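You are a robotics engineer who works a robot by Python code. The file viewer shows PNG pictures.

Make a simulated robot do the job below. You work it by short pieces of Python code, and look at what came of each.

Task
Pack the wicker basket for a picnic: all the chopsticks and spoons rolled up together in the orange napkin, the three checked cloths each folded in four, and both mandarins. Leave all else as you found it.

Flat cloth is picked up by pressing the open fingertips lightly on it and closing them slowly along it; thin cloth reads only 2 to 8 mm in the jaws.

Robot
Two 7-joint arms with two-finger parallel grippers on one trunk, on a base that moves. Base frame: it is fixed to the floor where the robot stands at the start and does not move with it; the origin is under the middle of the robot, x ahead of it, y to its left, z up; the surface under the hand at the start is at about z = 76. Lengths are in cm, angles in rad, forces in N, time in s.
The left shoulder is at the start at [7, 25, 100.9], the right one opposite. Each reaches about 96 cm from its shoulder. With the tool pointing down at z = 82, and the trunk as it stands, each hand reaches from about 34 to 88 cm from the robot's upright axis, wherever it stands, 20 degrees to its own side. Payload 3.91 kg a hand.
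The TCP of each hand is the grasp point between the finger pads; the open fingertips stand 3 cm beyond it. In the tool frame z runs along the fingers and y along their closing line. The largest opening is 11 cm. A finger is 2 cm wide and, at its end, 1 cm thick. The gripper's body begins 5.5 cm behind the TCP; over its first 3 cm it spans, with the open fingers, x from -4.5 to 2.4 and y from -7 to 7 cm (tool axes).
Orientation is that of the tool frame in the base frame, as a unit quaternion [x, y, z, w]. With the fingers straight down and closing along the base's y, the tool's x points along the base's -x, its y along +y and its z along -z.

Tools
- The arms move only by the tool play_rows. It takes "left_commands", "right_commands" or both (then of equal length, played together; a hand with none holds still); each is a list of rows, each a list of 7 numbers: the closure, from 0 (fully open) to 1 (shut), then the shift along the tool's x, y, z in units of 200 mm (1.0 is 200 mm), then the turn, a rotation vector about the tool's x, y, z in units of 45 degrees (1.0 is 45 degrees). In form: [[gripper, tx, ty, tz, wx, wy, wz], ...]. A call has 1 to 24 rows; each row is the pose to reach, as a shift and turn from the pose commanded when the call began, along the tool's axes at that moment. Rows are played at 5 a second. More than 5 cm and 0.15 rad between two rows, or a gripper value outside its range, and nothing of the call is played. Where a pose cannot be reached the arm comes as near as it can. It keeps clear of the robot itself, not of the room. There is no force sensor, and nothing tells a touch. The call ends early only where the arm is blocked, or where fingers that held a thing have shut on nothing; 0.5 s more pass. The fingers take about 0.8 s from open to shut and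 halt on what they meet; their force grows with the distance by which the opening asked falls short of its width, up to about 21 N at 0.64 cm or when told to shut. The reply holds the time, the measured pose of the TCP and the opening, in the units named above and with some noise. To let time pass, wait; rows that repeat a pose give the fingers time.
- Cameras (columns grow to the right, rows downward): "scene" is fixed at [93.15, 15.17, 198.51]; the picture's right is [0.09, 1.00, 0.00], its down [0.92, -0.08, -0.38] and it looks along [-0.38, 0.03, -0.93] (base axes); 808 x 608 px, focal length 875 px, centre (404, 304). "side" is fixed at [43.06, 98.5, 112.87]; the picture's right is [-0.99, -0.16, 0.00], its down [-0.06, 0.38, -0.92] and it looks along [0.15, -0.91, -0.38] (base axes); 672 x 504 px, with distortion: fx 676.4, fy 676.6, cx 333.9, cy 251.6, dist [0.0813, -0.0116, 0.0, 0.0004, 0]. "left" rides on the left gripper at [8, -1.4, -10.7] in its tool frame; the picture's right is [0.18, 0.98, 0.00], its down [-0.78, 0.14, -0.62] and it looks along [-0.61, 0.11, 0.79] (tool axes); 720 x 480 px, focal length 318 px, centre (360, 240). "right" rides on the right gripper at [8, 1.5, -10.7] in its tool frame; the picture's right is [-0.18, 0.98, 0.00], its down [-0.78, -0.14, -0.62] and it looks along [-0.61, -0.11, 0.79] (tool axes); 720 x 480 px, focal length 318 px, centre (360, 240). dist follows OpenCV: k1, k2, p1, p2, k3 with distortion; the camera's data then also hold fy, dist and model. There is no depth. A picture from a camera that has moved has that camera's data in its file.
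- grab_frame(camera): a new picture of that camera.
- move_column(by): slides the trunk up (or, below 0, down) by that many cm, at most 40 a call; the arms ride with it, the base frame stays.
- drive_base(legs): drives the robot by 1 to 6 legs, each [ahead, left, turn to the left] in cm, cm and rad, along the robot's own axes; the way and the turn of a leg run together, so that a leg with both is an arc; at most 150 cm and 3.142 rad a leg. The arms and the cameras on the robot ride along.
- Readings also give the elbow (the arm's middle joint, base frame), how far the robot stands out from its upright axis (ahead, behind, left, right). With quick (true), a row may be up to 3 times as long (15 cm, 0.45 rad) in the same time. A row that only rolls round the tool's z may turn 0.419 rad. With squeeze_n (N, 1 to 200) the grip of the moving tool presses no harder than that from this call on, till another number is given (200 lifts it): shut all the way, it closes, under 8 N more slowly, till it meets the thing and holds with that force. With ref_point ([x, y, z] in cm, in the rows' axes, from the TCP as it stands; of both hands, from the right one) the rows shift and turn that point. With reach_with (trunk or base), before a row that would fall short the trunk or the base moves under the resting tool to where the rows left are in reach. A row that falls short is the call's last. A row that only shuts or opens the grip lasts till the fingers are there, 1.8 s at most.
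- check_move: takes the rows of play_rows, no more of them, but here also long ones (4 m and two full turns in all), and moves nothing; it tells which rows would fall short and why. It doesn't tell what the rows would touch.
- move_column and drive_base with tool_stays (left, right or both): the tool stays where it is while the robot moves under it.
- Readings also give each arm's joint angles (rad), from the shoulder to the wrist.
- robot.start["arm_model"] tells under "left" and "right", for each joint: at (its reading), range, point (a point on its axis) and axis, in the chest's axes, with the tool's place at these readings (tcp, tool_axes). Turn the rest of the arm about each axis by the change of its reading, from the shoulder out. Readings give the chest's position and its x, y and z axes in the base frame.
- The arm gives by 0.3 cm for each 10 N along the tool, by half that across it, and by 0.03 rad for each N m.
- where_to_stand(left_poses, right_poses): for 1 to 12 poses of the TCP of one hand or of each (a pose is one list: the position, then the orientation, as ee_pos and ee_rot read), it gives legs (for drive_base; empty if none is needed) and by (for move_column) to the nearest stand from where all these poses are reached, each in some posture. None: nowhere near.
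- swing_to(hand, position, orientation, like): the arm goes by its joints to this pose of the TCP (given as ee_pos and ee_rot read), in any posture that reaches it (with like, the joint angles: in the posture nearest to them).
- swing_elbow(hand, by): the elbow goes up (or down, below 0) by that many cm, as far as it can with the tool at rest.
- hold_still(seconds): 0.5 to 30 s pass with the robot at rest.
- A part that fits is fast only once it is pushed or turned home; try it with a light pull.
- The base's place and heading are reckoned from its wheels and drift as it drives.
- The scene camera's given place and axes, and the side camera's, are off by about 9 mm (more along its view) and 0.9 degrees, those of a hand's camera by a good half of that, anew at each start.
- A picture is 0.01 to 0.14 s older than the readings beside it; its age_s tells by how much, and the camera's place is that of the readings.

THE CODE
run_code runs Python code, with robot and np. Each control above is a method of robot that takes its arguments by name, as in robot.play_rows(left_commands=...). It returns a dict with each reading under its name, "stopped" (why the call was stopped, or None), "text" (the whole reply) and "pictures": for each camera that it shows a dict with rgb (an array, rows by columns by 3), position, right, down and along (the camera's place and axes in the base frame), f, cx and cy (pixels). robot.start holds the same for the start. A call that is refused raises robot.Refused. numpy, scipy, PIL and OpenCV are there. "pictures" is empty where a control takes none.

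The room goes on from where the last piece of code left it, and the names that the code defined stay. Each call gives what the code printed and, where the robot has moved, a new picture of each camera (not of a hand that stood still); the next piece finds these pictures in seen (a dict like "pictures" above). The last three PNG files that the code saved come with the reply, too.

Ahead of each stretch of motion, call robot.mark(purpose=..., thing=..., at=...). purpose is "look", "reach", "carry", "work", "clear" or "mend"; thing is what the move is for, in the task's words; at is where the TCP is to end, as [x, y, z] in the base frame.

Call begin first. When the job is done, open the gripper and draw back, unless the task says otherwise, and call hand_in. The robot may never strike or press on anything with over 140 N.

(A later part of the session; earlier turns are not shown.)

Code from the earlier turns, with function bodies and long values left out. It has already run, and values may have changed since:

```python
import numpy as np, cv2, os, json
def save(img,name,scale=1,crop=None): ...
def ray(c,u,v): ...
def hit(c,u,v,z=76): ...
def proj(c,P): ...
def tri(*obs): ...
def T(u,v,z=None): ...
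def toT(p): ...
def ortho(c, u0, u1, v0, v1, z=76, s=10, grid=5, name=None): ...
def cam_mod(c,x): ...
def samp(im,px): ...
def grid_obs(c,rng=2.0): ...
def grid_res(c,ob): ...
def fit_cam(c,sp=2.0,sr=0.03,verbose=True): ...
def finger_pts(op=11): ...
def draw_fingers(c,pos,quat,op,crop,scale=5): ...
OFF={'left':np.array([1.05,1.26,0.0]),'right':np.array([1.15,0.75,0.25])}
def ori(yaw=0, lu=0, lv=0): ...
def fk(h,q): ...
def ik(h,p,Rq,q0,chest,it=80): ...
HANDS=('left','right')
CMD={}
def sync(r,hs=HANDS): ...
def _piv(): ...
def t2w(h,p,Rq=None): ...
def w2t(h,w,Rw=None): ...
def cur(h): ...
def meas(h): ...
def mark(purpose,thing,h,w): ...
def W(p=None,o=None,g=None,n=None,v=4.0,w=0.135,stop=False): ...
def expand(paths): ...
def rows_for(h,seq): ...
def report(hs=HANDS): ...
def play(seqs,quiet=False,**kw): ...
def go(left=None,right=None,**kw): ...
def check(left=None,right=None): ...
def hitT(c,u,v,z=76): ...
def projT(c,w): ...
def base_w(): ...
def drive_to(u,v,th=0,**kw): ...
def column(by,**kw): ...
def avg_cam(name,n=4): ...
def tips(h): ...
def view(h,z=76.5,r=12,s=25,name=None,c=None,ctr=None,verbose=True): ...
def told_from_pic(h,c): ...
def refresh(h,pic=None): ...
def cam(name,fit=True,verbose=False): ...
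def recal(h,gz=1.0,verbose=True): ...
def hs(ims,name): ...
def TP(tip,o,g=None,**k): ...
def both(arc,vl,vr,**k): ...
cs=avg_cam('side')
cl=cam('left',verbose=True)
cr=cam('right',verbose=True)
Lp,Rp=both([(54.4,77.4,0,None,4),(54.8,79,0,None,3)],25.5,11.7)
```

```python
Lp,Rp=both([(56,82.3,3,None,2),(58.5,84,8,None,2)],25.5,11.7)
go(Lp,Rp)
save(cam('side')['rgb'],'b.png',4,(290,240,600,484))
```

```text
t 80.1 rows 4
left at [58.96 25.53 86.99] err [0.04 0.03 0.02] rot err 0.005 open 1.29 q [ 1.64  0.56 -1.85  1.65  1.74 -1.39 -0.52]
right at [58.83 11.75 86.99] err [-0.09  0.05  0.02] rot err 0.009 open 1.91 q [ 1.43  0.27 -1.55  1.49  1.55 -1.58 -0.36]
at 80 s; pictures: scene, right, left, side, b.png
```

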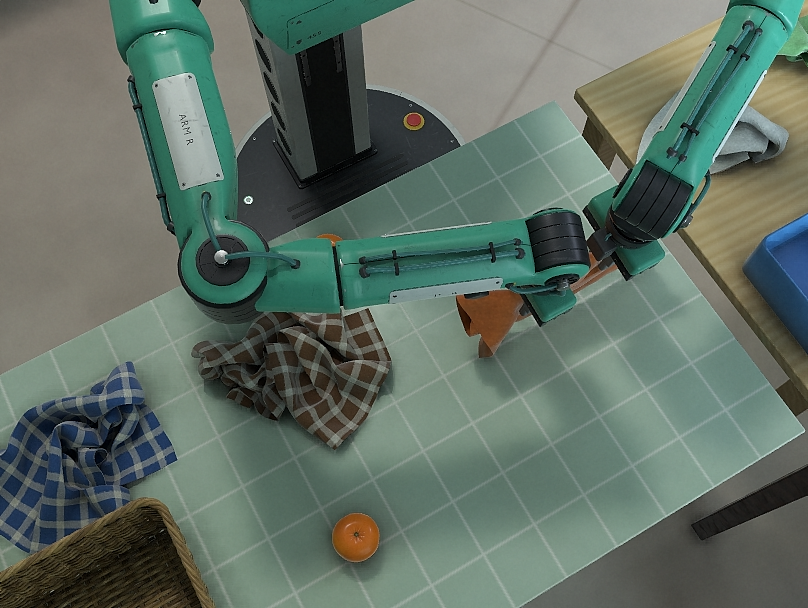

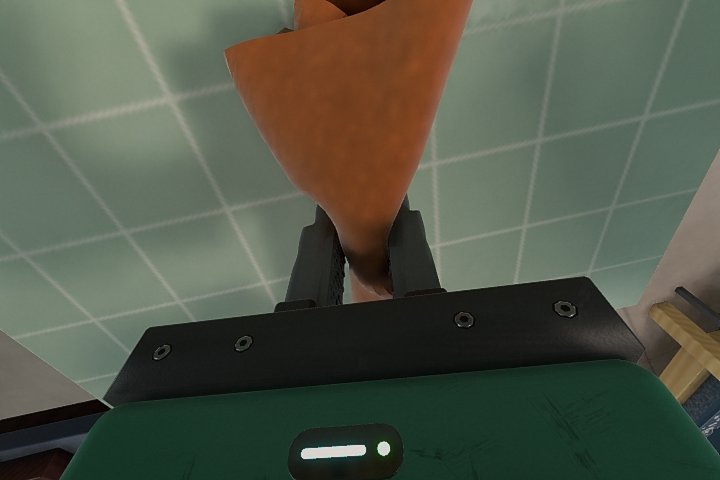

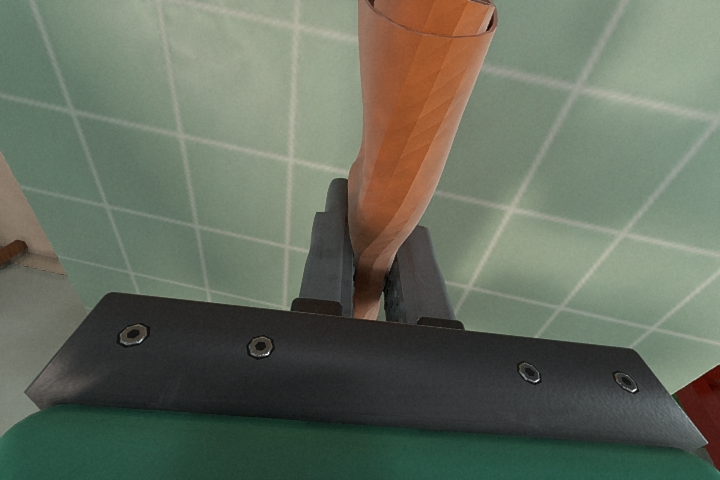

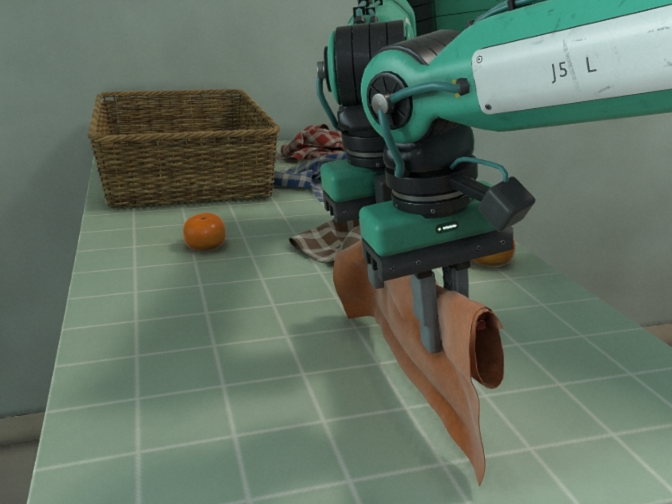

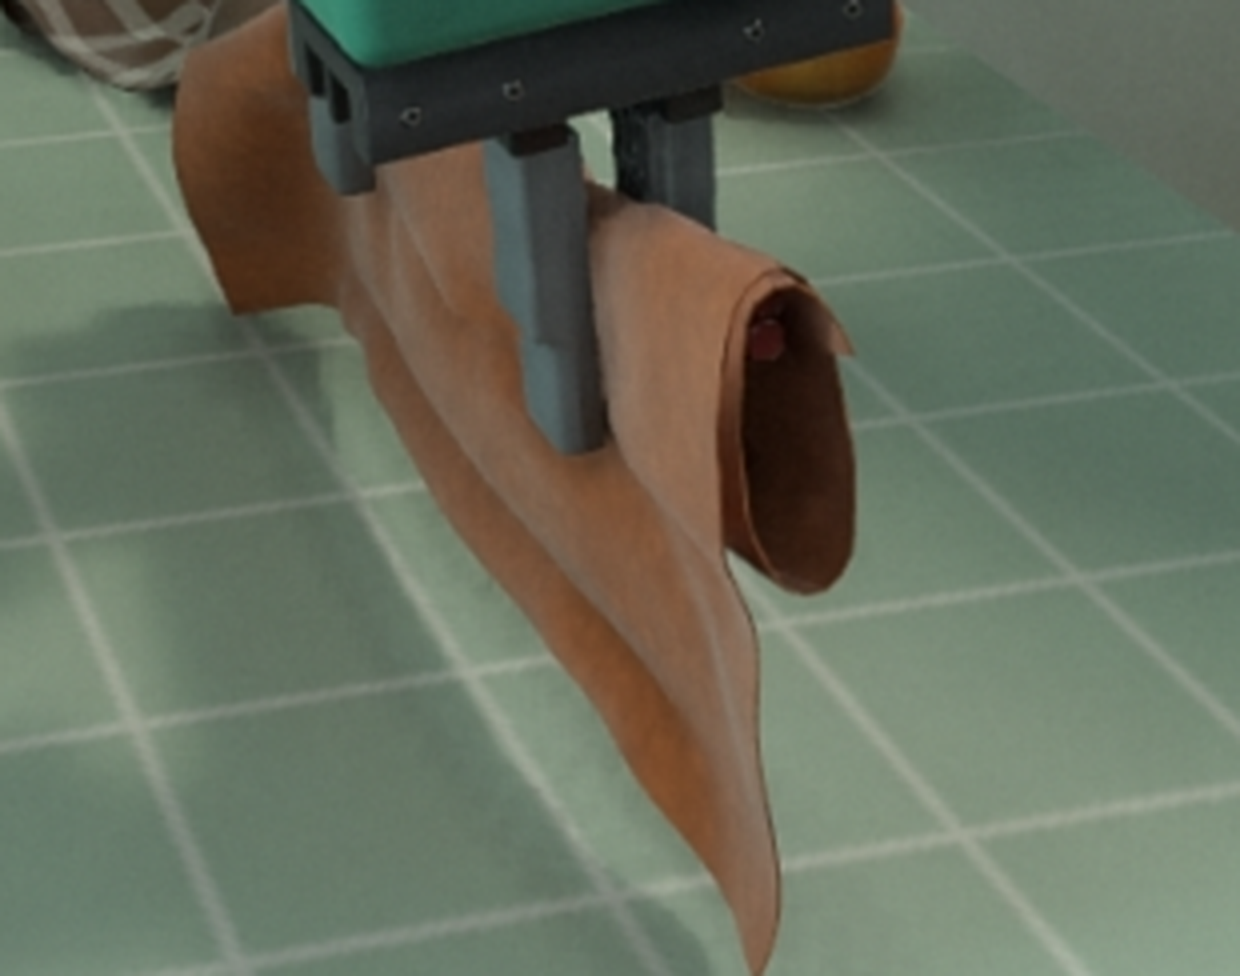

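```python
Lp,Rp=both([(62,82.2,10,None,2),(67,80,10,None,3),(70,78.2,3,None,2)],25.5,11.7)
go(Lp,Rp)
save(cam('side')['rgb'],'b.png',4,(160,260,470,504))
```

```text
t 85.1 rows 7
left at [70.17 25.55 81.17] err [ 0.01  0.05 -0.03] rot err 0.006 open 1.29 q [ 1.54  0.39 -1.85  1.22  1.68 -1.32 -0.75]
right at [70.14 11.77 81.12] err [-0.01  0.07 -0.08] rot err 0.007 open 1.91 q [ 1.39  0.12 -1.6   1.03  1.48 -1.46 -0.66]
at 85 s; pictures: scene, right, left, side, b.png
```

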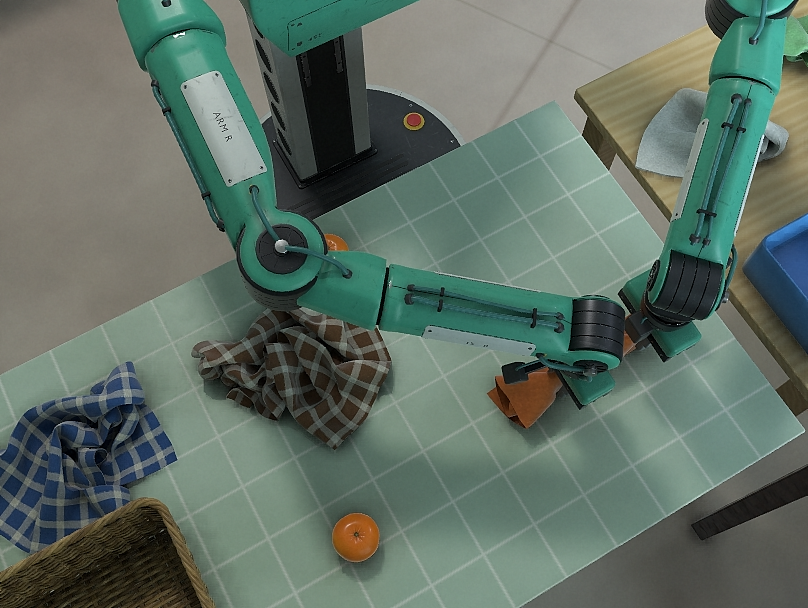

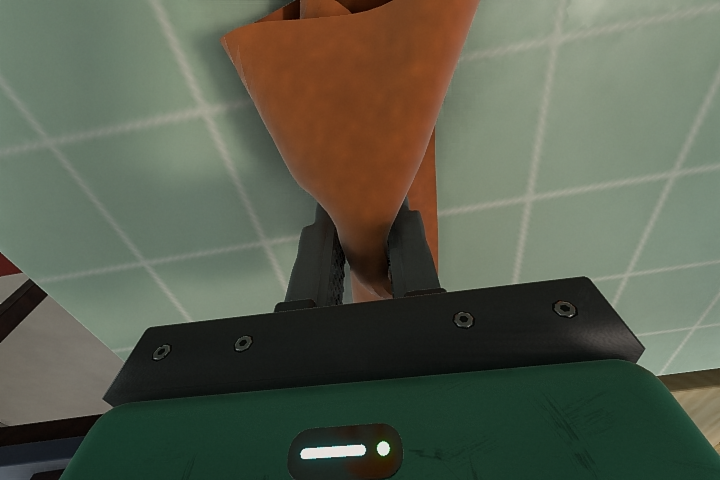

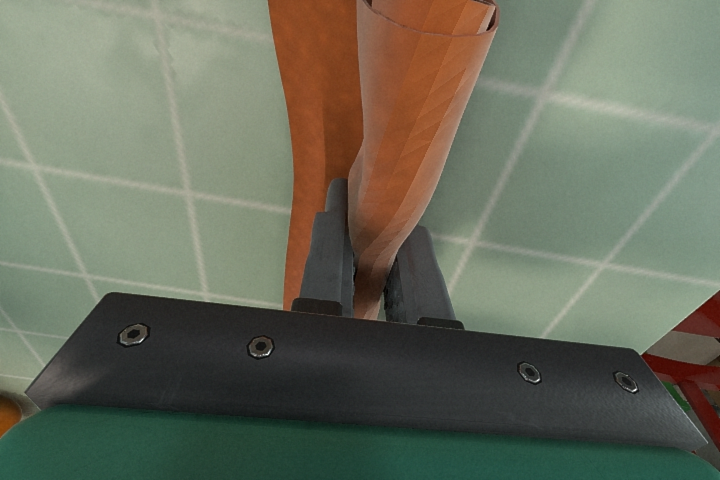

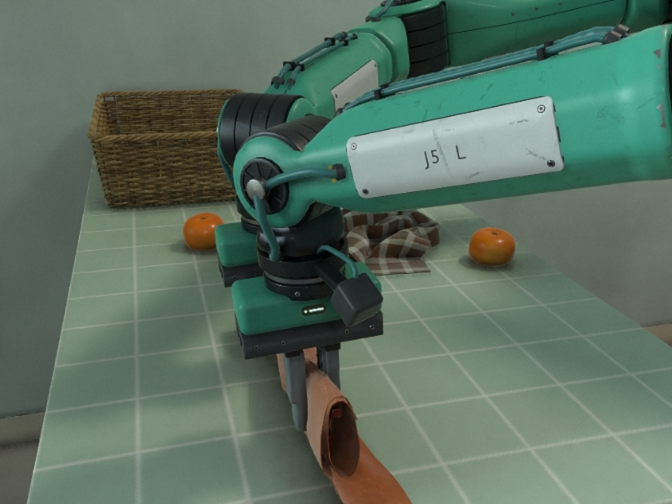

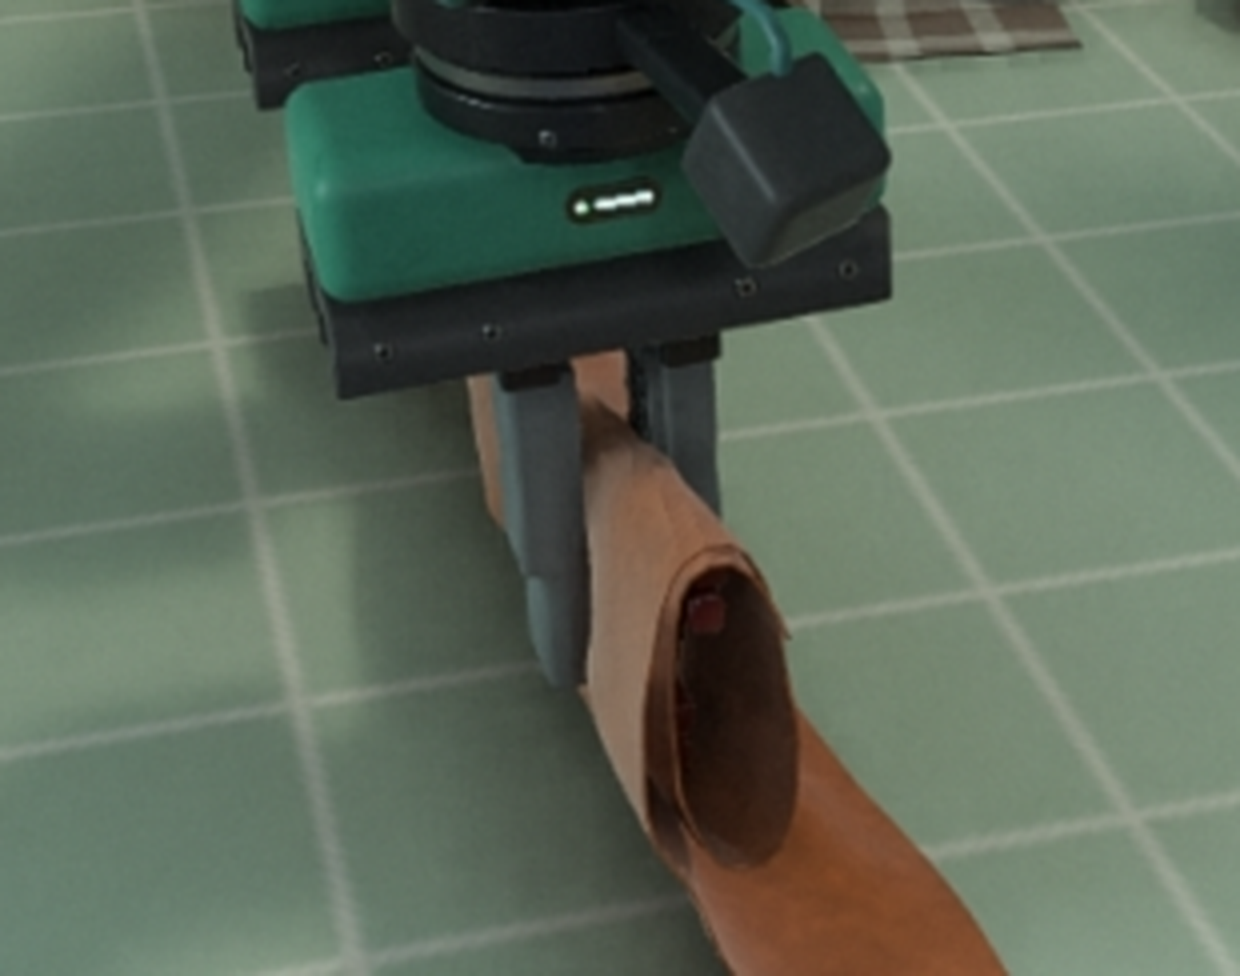

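```python
Lp,Rp=both([(70.6,78.3,-28,None,4),(70.8,78.3,-57,None,4)],25.5,11.7)
check(Lp,Rp); go(Lp,Rp)
save(cam('side')['rgb'],'a.png',4,(160,260,470,504))
CMD['left'][2]=1.3; CMD['right'][2]=1.9
mark('clear','orange napkin','right',[60,11.7,82])
Lp,Rp=both([(71.2,78.95,-57,3.8,2),(66.5,79.5,-55,4.6,4),(62,81,-50,5.5,3)],25.5,11.7)
go(Lp,Rp)
save(cam('side')['rgb'],'b.png',4,(160,260,470,504))
```

```text
9 rows: every row is in reach
t 90.6 rows 9
left at [68.31 25.62 79.99] err [0.03 0.12 0.06] rot err 0.003 open 1.16 q [ 1.47  0.56 -2.04  1.8   0.21 -1.13  0.31]
right at [68.21 11.69 79.82] err [-0.08 -0.01 -0.12] rot err 0.006 open 1.91 q [ 1.35  0.27 -1.89  1.64  0.26 -1.27  0.24]
t 92.9 rows 9
left at [59.69 25.57 82.94] err [-0.01  0.07  0.01] rot err 0.006 open 5.54 q [ 1.53  0.64 -2.04  2.08  0.35 -1.27  0.28]
right at [59.71 11.66 82.99] err [ 0.01 -0.04  0.06] rot err 0.003 open 5.51 q [ 1.4   0.31 -1.86  1.9   0.41 -1.45  0.25]
at 93 s; pictures: scene, right, left, side, a.png, b.png
```

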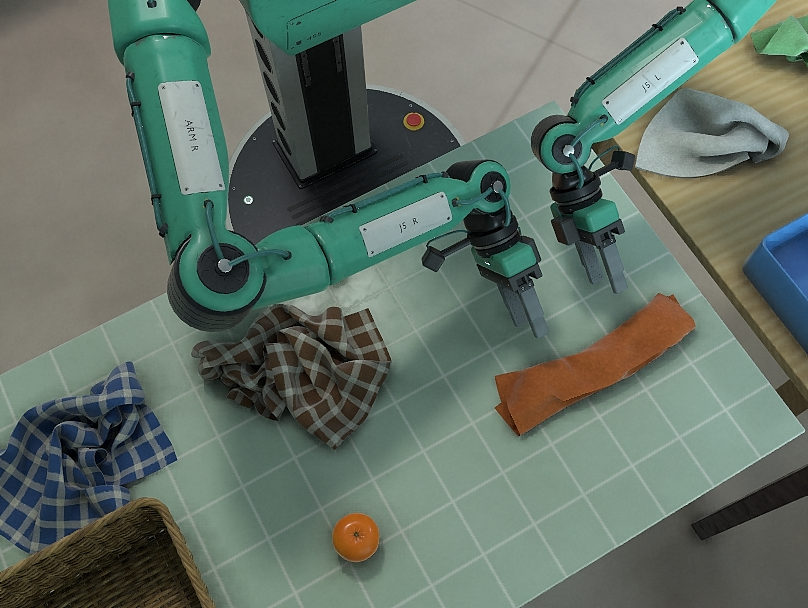

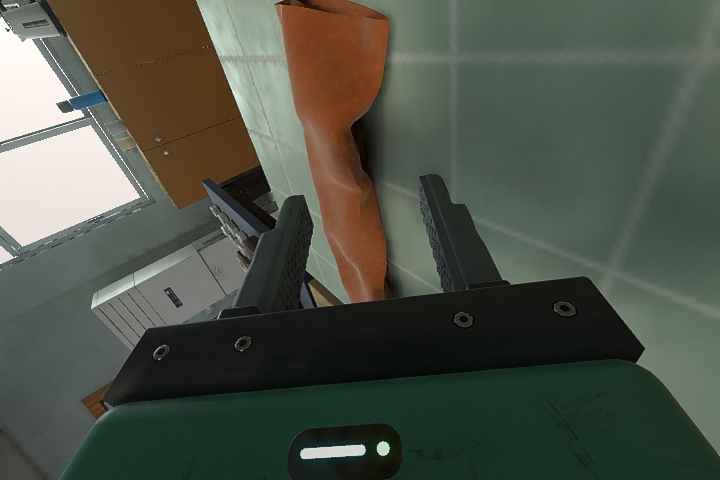

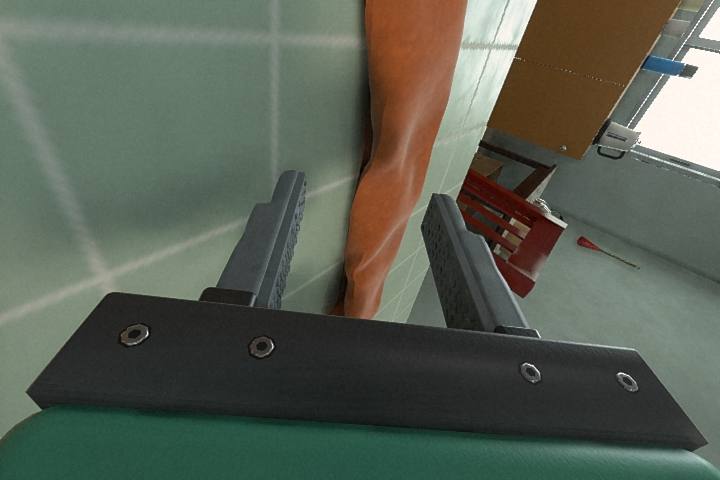

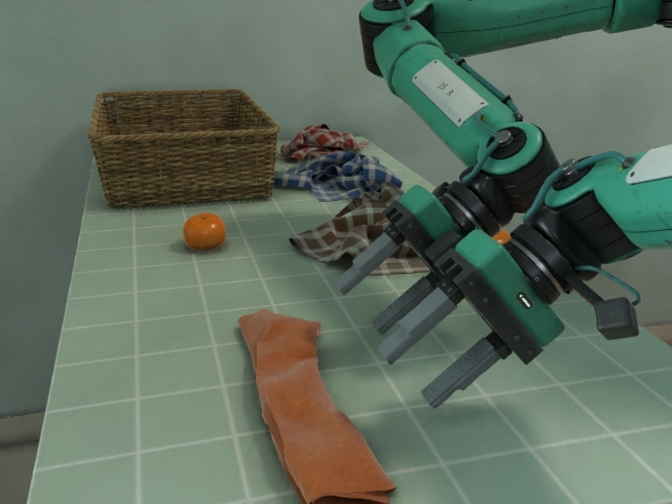

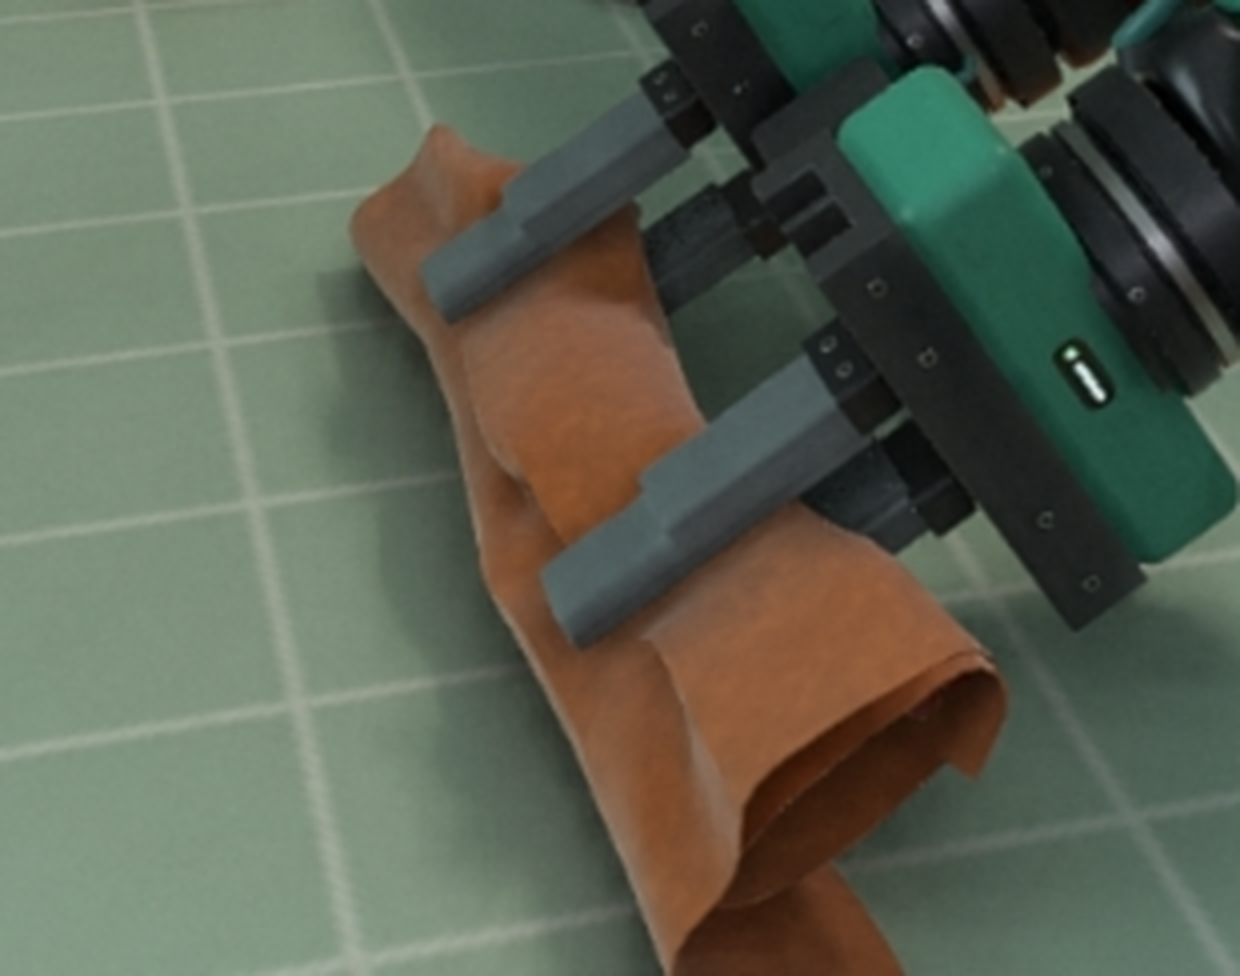

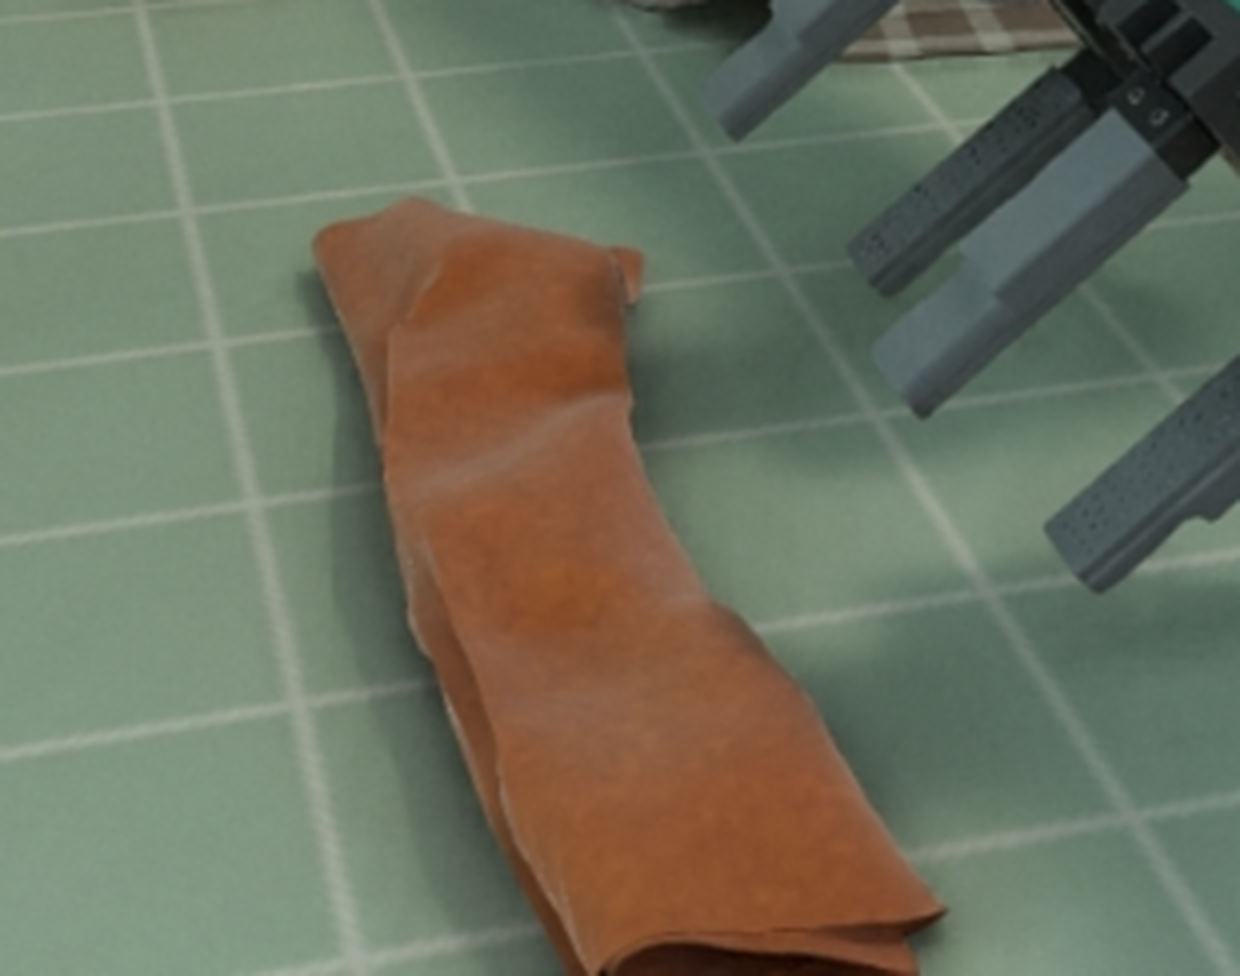

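```python
cs=avg_cam('scene',6)
ortho(cs,58,80,-2,40,z=77.5,s=32,grid=2,name='a.png')
save(avg_cam('right')['rgb'],'b.png',4,(240,0,460,310))
save(avg_cam('left')['rgb'],'c.png',4,(280,0,500,330))
```

```text
at 93 s; pictures: a.png, b.png, c.png
```

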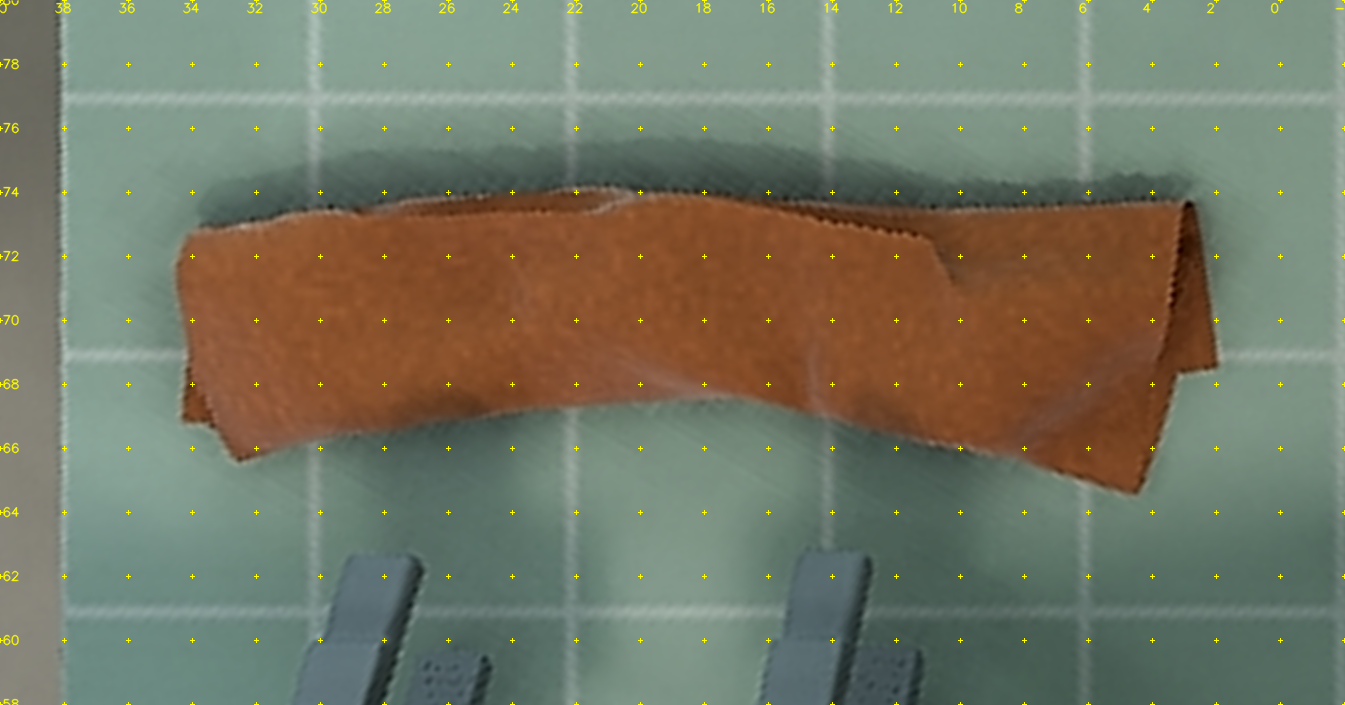

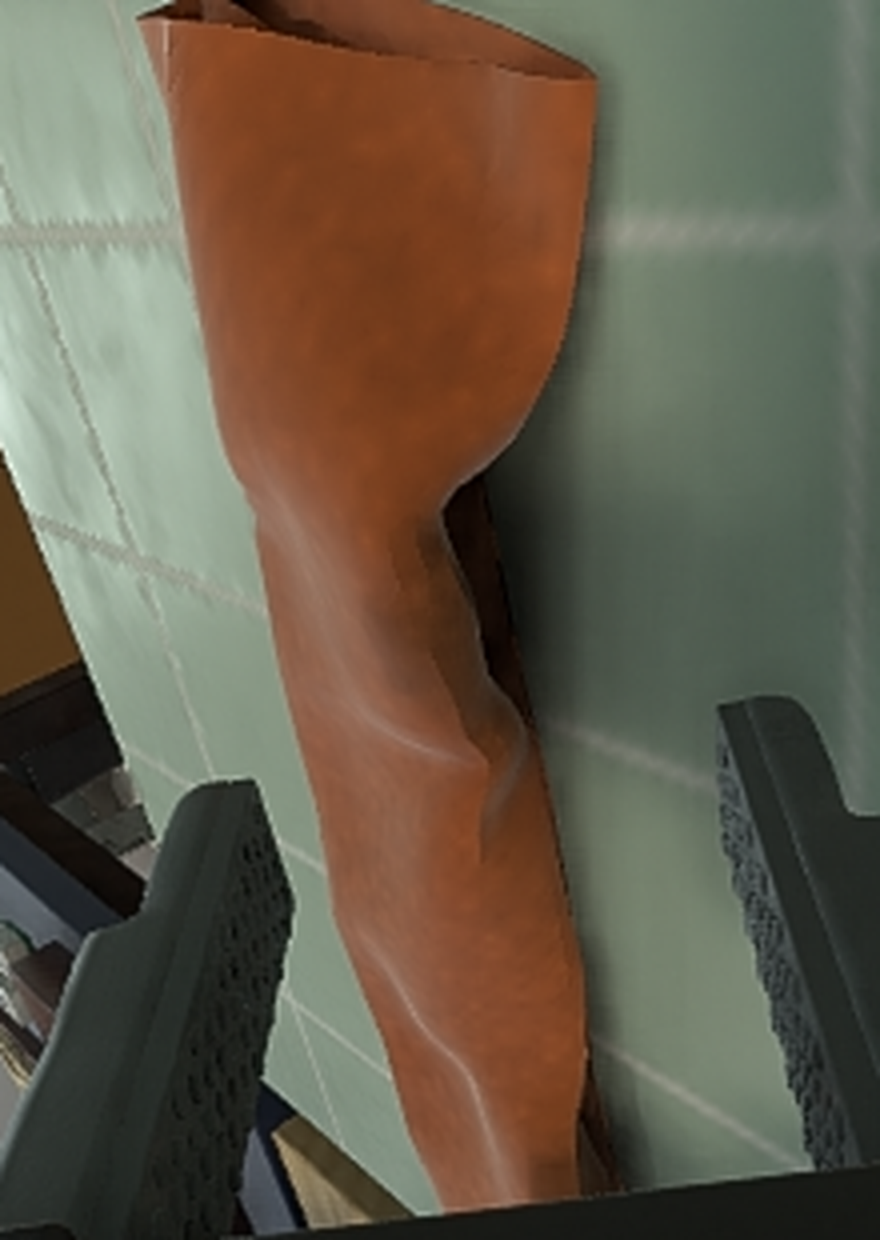

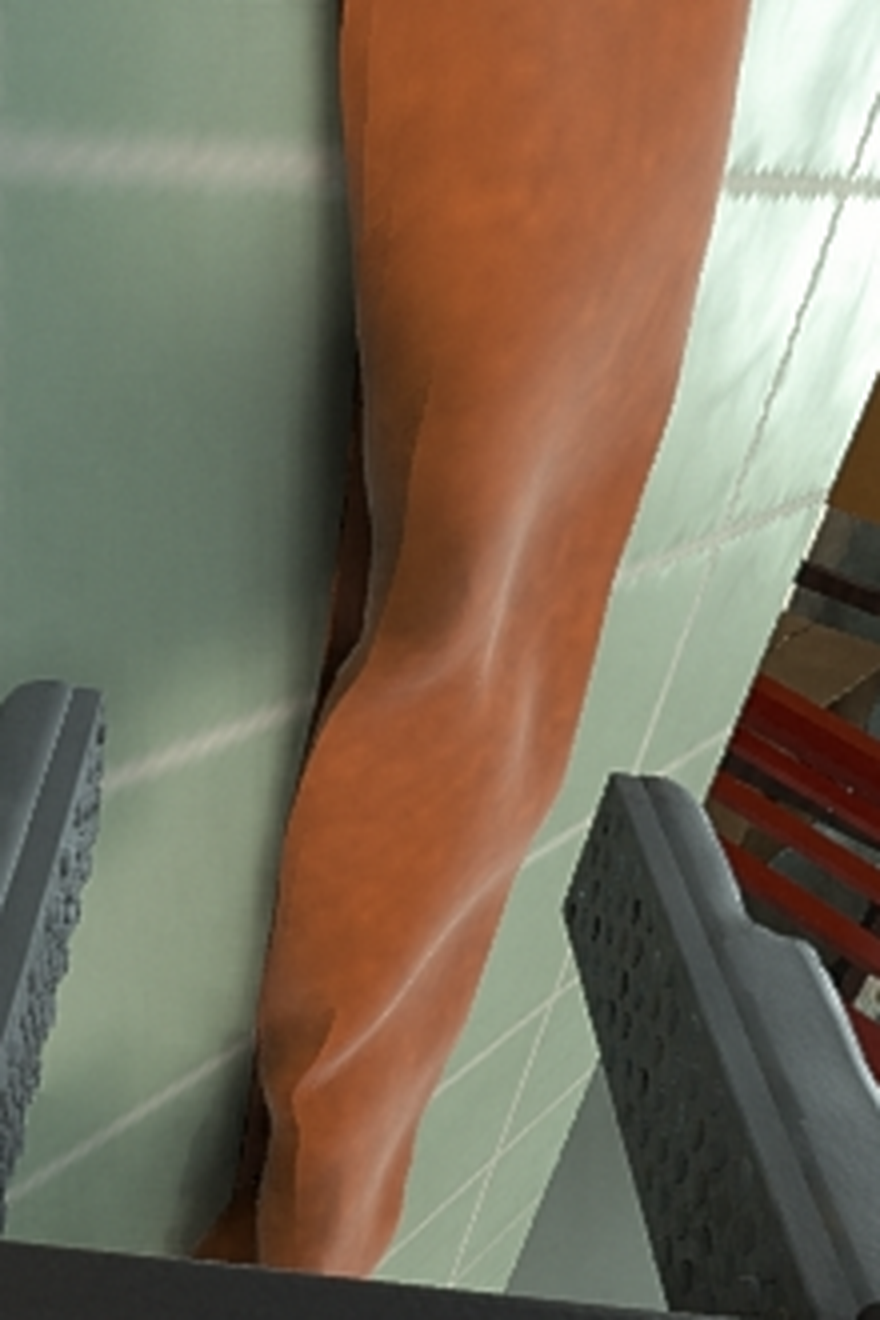

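```python
mark('reach','orange napkin','right',[70.8,16.5,79.1])
Lp=[TP([57,29,86],ori(-90,-35),5),W([52,31,95],ori(-90,-10,5),4),W([48,31,100],ori(-90,0,10),3)]
Rp=[TP([64,12.5,83],ori(90,-35),7),TP([69,15.5,83],ori(90,-10),8.8),TP([70.8,16.4,80.5],ori(90,0),8.8,n=2)]
check(Lp,Rp); go(Lp,Rp)
c=recal('right'); view('right',c=c,z=77.3,name='a.png');
```

```text
8 rows: every row is in reach
t 95.1 rows 8
left at [ 48.03  31.   100.03] err [0.03 0.   0.03] rot err 0.005 open 3.04 q [ 1.92  0.93 -1.8   2.14  1.84 -1.35 -0.4 ]
right at [70.78 16.42 83.44] err [-0.02  0.02 -0.06] rot err 0.003 open 8.81 q [ 1.41  0.02 -1.56  0.95  1.42 -1.48 -0.63]
n 76 med 0.06 dpos(T) [-0.03  0.07 -0.02] drot deg [-0.65 -0.49 -0.02]
right tcp by grid [70.77 16.52 83.35] minus believed [ 0.06 -0.06 -0.1 ]
at 95 s; pictures: scene, right, left, side, a.png
```

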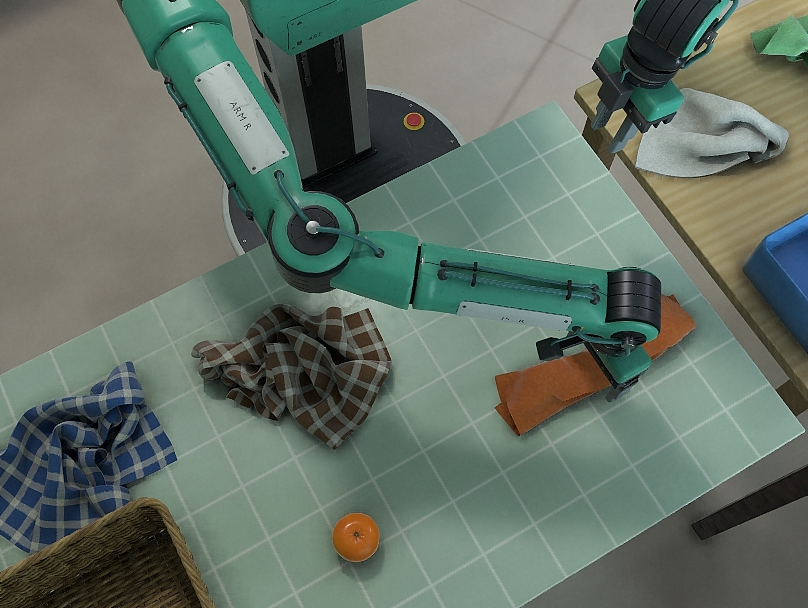

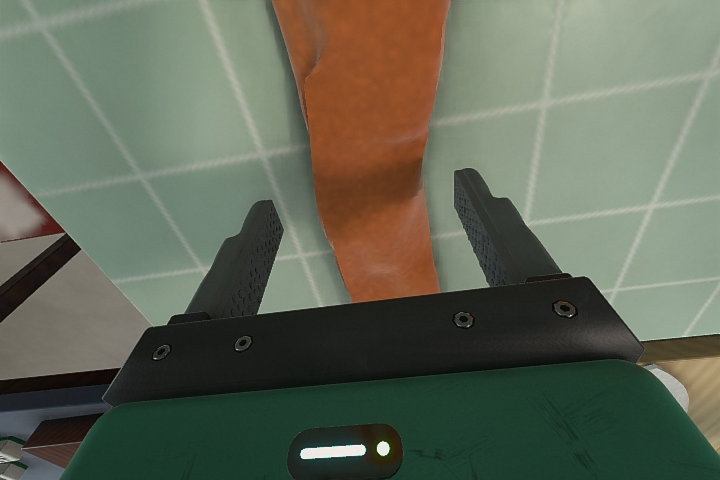

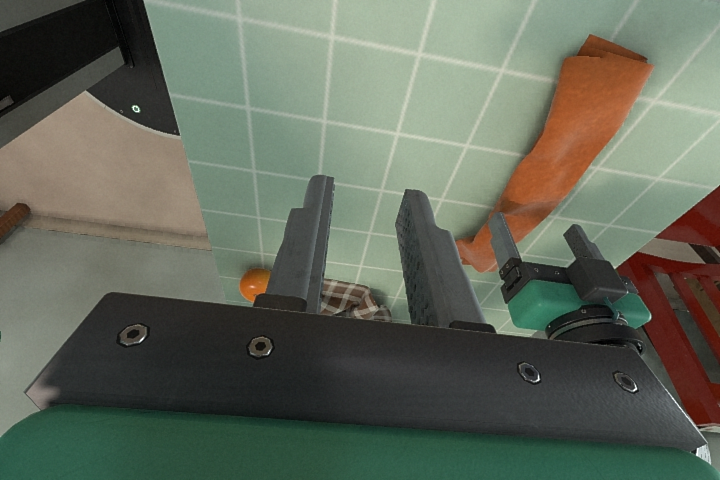

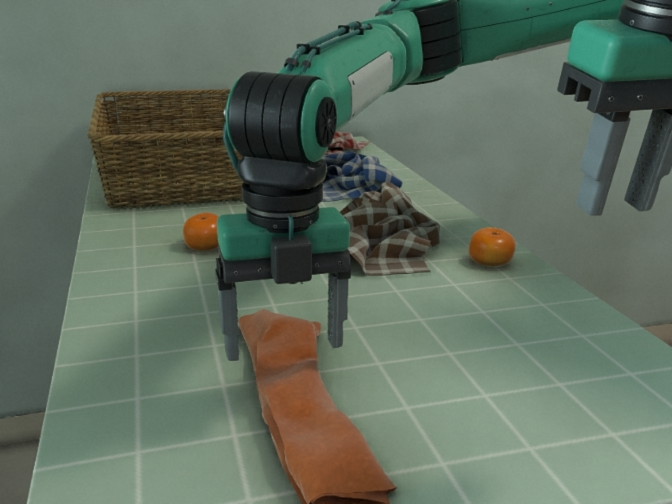

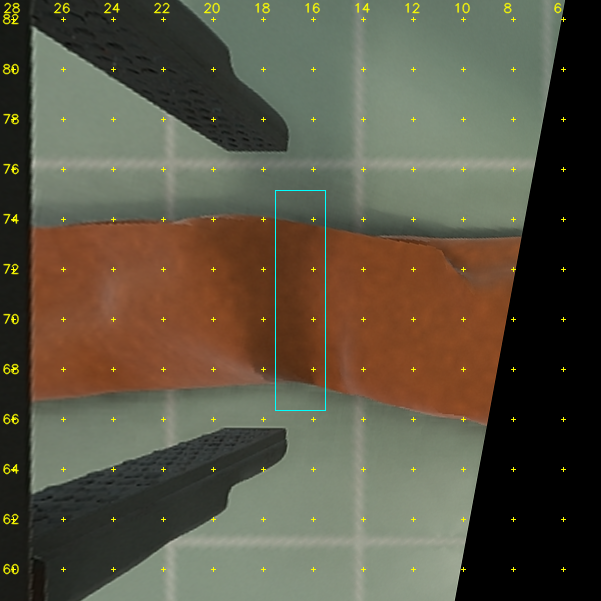

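```python
go(right=[W([70.7,17,79.1],n=4),W(g=2.0,n=9),W(g=0,n=2)])
mark('carry','orange napkin','right',[70.7,17,83])
go(right=[W([70.7,17,80.3],n=4),W([70.7,17,83],n=3)])
save(cam('side')['rgb'],'b.png',4,(160,260,470,504))
```

```text
t 101.1 rows 15
right at [70.72 17.07 79.13] err [0.02 0.07 0.03] rot err 0.005 open 1.06 q [ 1.36 -0.02 -1.59  0.89  1.42 -1.42 -0.65]
t 102.9 rows 7
right at [70.73 17.06 82.95] err [ 0.03  0.06 -0.05] rot err 0.003 open 1.06 q [ 1.4   0.   -1.56  0.94  1.43 -1.48 -0.63]
at 103 s; pictures: scene, right, side, b.png
```

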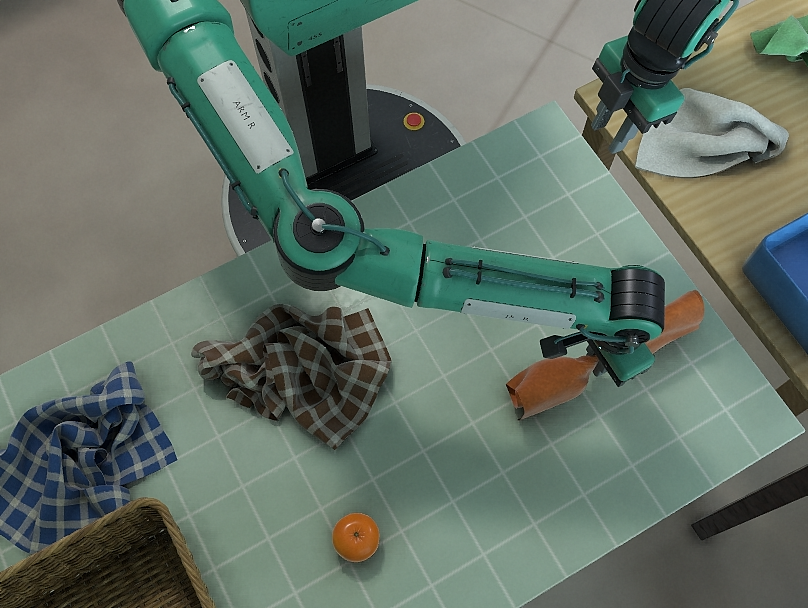

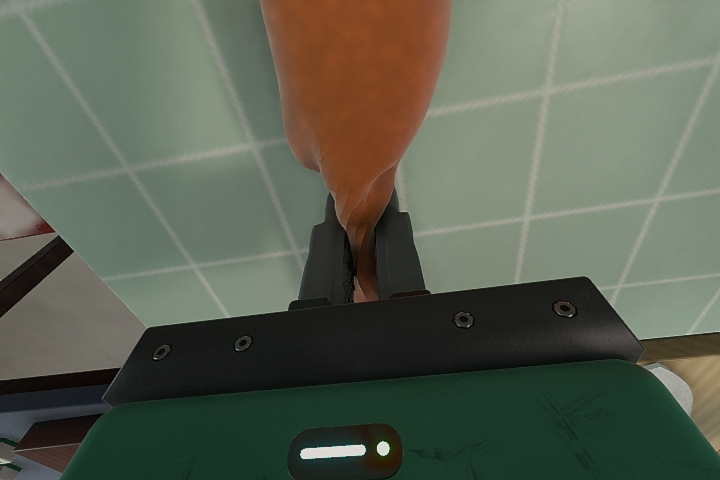

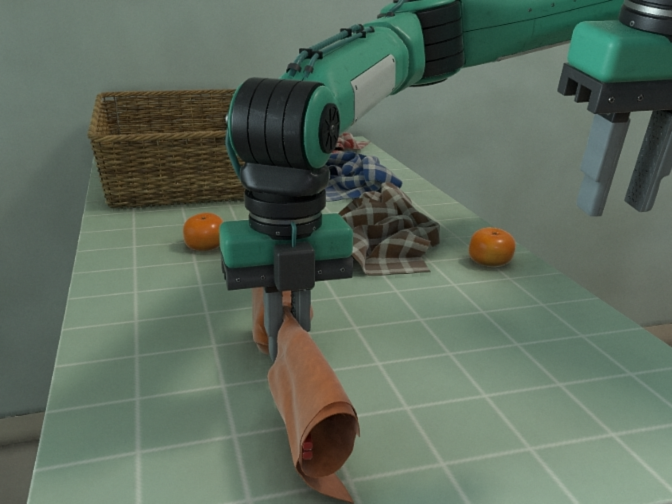

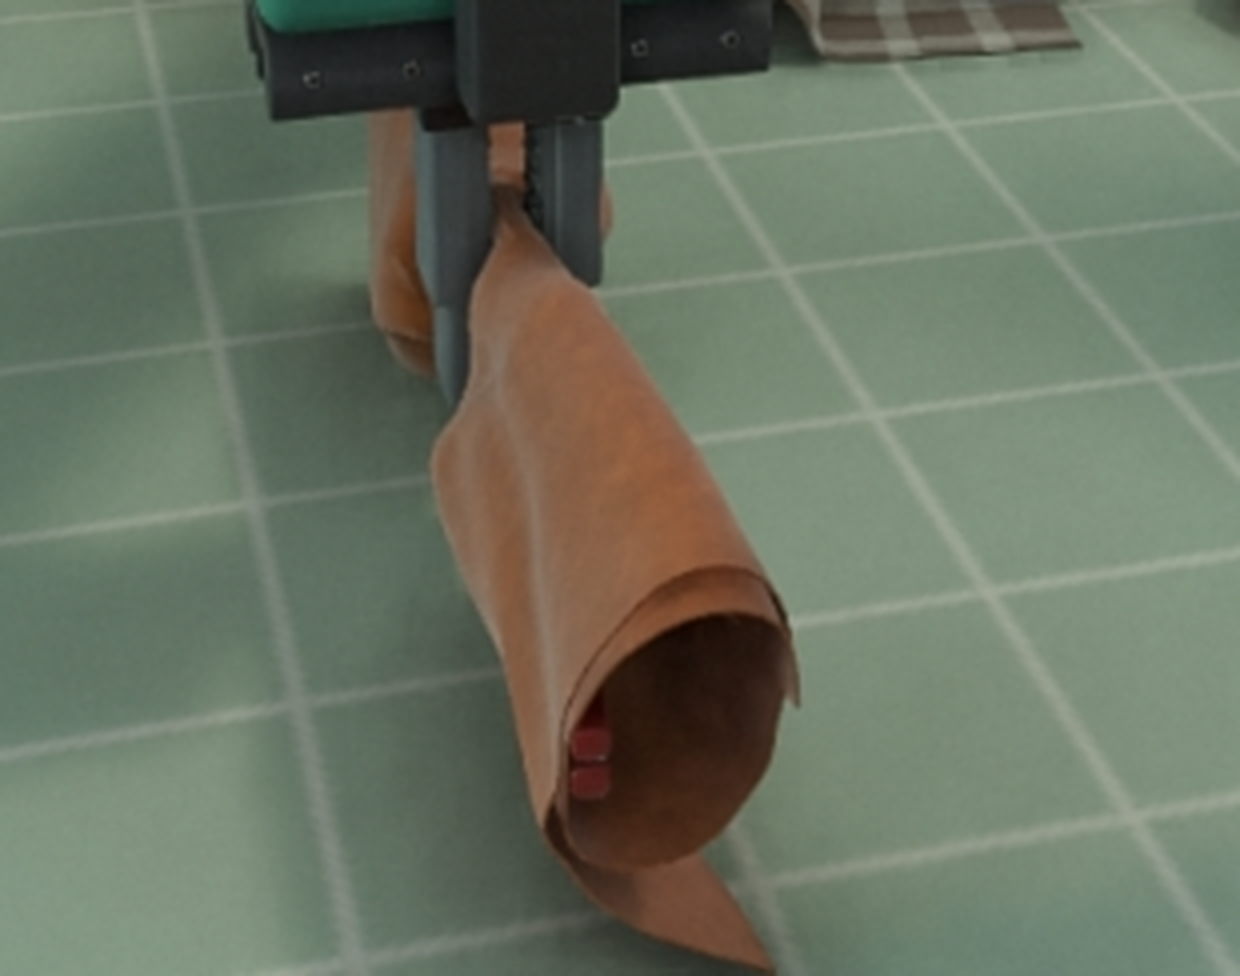

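```python
mark('carry','orange napkin','right',[73,-63,98])
Rp=[W([70.5,14,90],v=3),W([70,4,97],v=3.5),W([70,-28,98.5],v=4),W([70.5,-32.5,98.5],n=2)]
check(right=Rp); go(right=Rp)
drive_to(2,-18)
for h in HANDS: refresh(h)
for h in HANDS: c=cam(h,verbose=True); print(c.get('rot_err'))
report()
```

```text
18 rows: every row is in reach
t 107.6 rows 18
right at [ 70.47 -32.44  98.49] err [-0.03  0.06 -0.01] rot err 0.002 open 1.02 q [ 1.6   0.87 -1.48  1.21  1.55 -1.68 -1.23]
stopped None t 118.3 base (array([  2.31, -17.47]), np.float64(-0.004332312998582383))
n 263 med 0.05 dpos(T) [-0.35 -0.89  0.24] drot deg [-0.07  0.5  -0.14]
left tcp by grid [ 49.37   0.27 100.32] minus believed [-0.45 -0.9   0.23]
[-0.07  0.5  -0.14]
no grid
None
left at [ 49.82   1.18 100.09] err [ 0.05 -0.01 -0.  ] rot err 0.004 open 3.04 q [ 1.93  0.93 -1.8   2.13  1.84 -1.34 -0.4 ]
right at [ 72.2  -61.87  98.47] err [0.   0.34 0.04] rot err 0.004 open 1.02 q [ 1.6   0.87 -1.48  1.21  1.55 -1.68 -1.23]
at 119 s; pictures: scene, right, left, side
```

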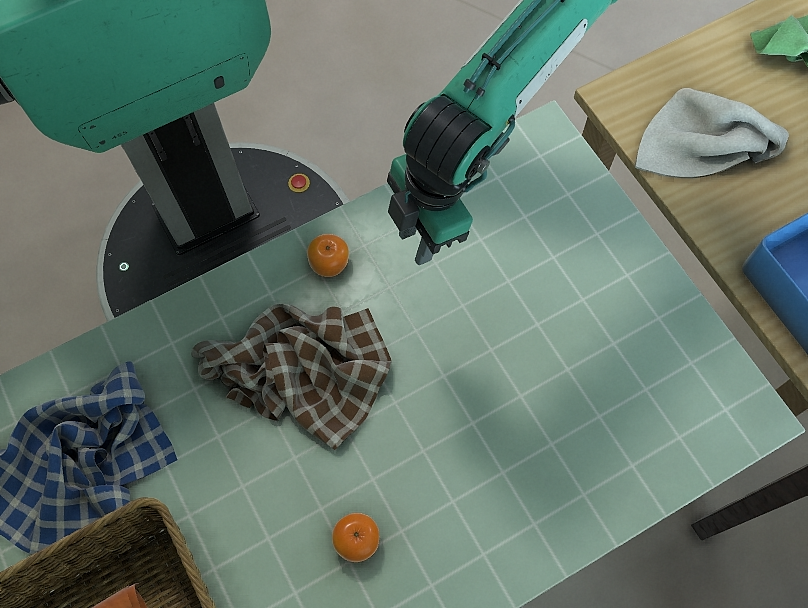

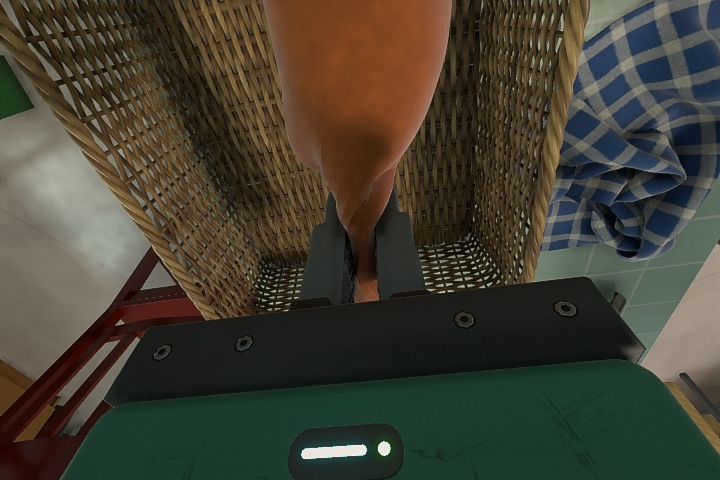

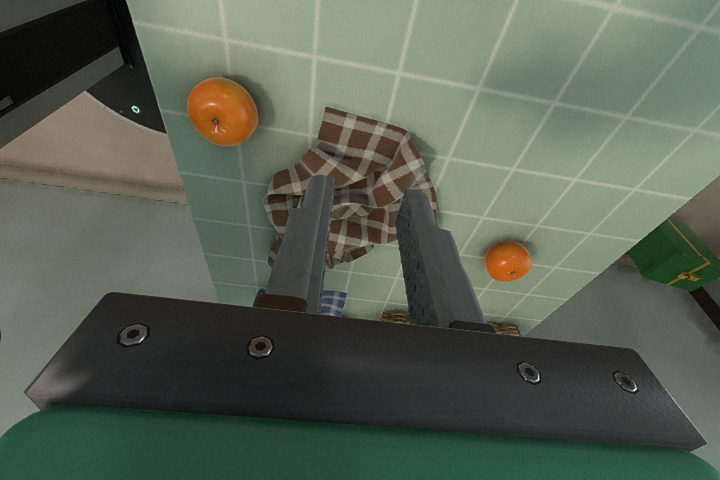

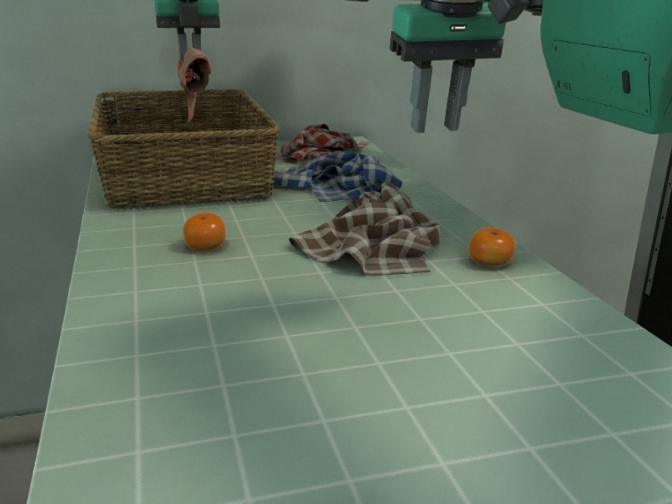

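```python
drift=np.array([-0.25,-0.9,0])
OFF['left']=OFF['left']+drift; OFF['right']=np.array([1.1,0.55,-0.1])+drift
cr=avg_cam('right'); cl=avg_cam('left'); cs=avg_cam('scene',6); cd=avg_cam('side',6)
KEEP={'scene1':cs,'left1':cl,'right1':cr,'side1':cd}
for p in [(262,259),(468,237),(130,120),(490,60),(587,10),(528,280),(10,35),(215,315)]:
    print(p,hitT(cr,*p,76.8),hitT(cr,*p,87.8))
print('roll end',toT(tri((cs,135,587),(cd,198,52))[0]))
ortho(cr,50,96,-90,-38,z=76.8,s=18,name='a.png')
save(cd['rgb'],'b.png',5,(80,20,400,220))
ortho(cs,32,68,-68,-2,z=77.5,s=24,name='c.png');
```

```text
(262, 259) [ 88.44 -46.22  76.8 ] [ 82.3  -54.95  87.8 ]
(468, 237) [ 61.15 -45.08  76.8 ] [ 64.28 -54.2   87.8 ]
(130, 120) [ 94.67 -66.05  76.8 ] [ 86.41 -68.04  87.8 ]
(490, 60) [ 59.76 -65.09  76.8 ] [ 63.37 -67.41  87.8 ]
(587, 10) [ 52.14 -67.4   76.8 ] [ 58.34 -68.93  87.8 ]
(528, 280) [ 52.49 -35.66  76.8 ] [ 58.57 -47.98  87.8 ]
(10, 35) [100.4  -74.34  76.8 ] [ 90.2  -73.52  87.8 ]
(215, 315) [100.01 -36.37  76.8 ] [ 89.93 -48.45  87.8 ]
roll end [ 71.51 -46.62 101.61]
at 119 s; pictures: a.png, b.png, c.png
```

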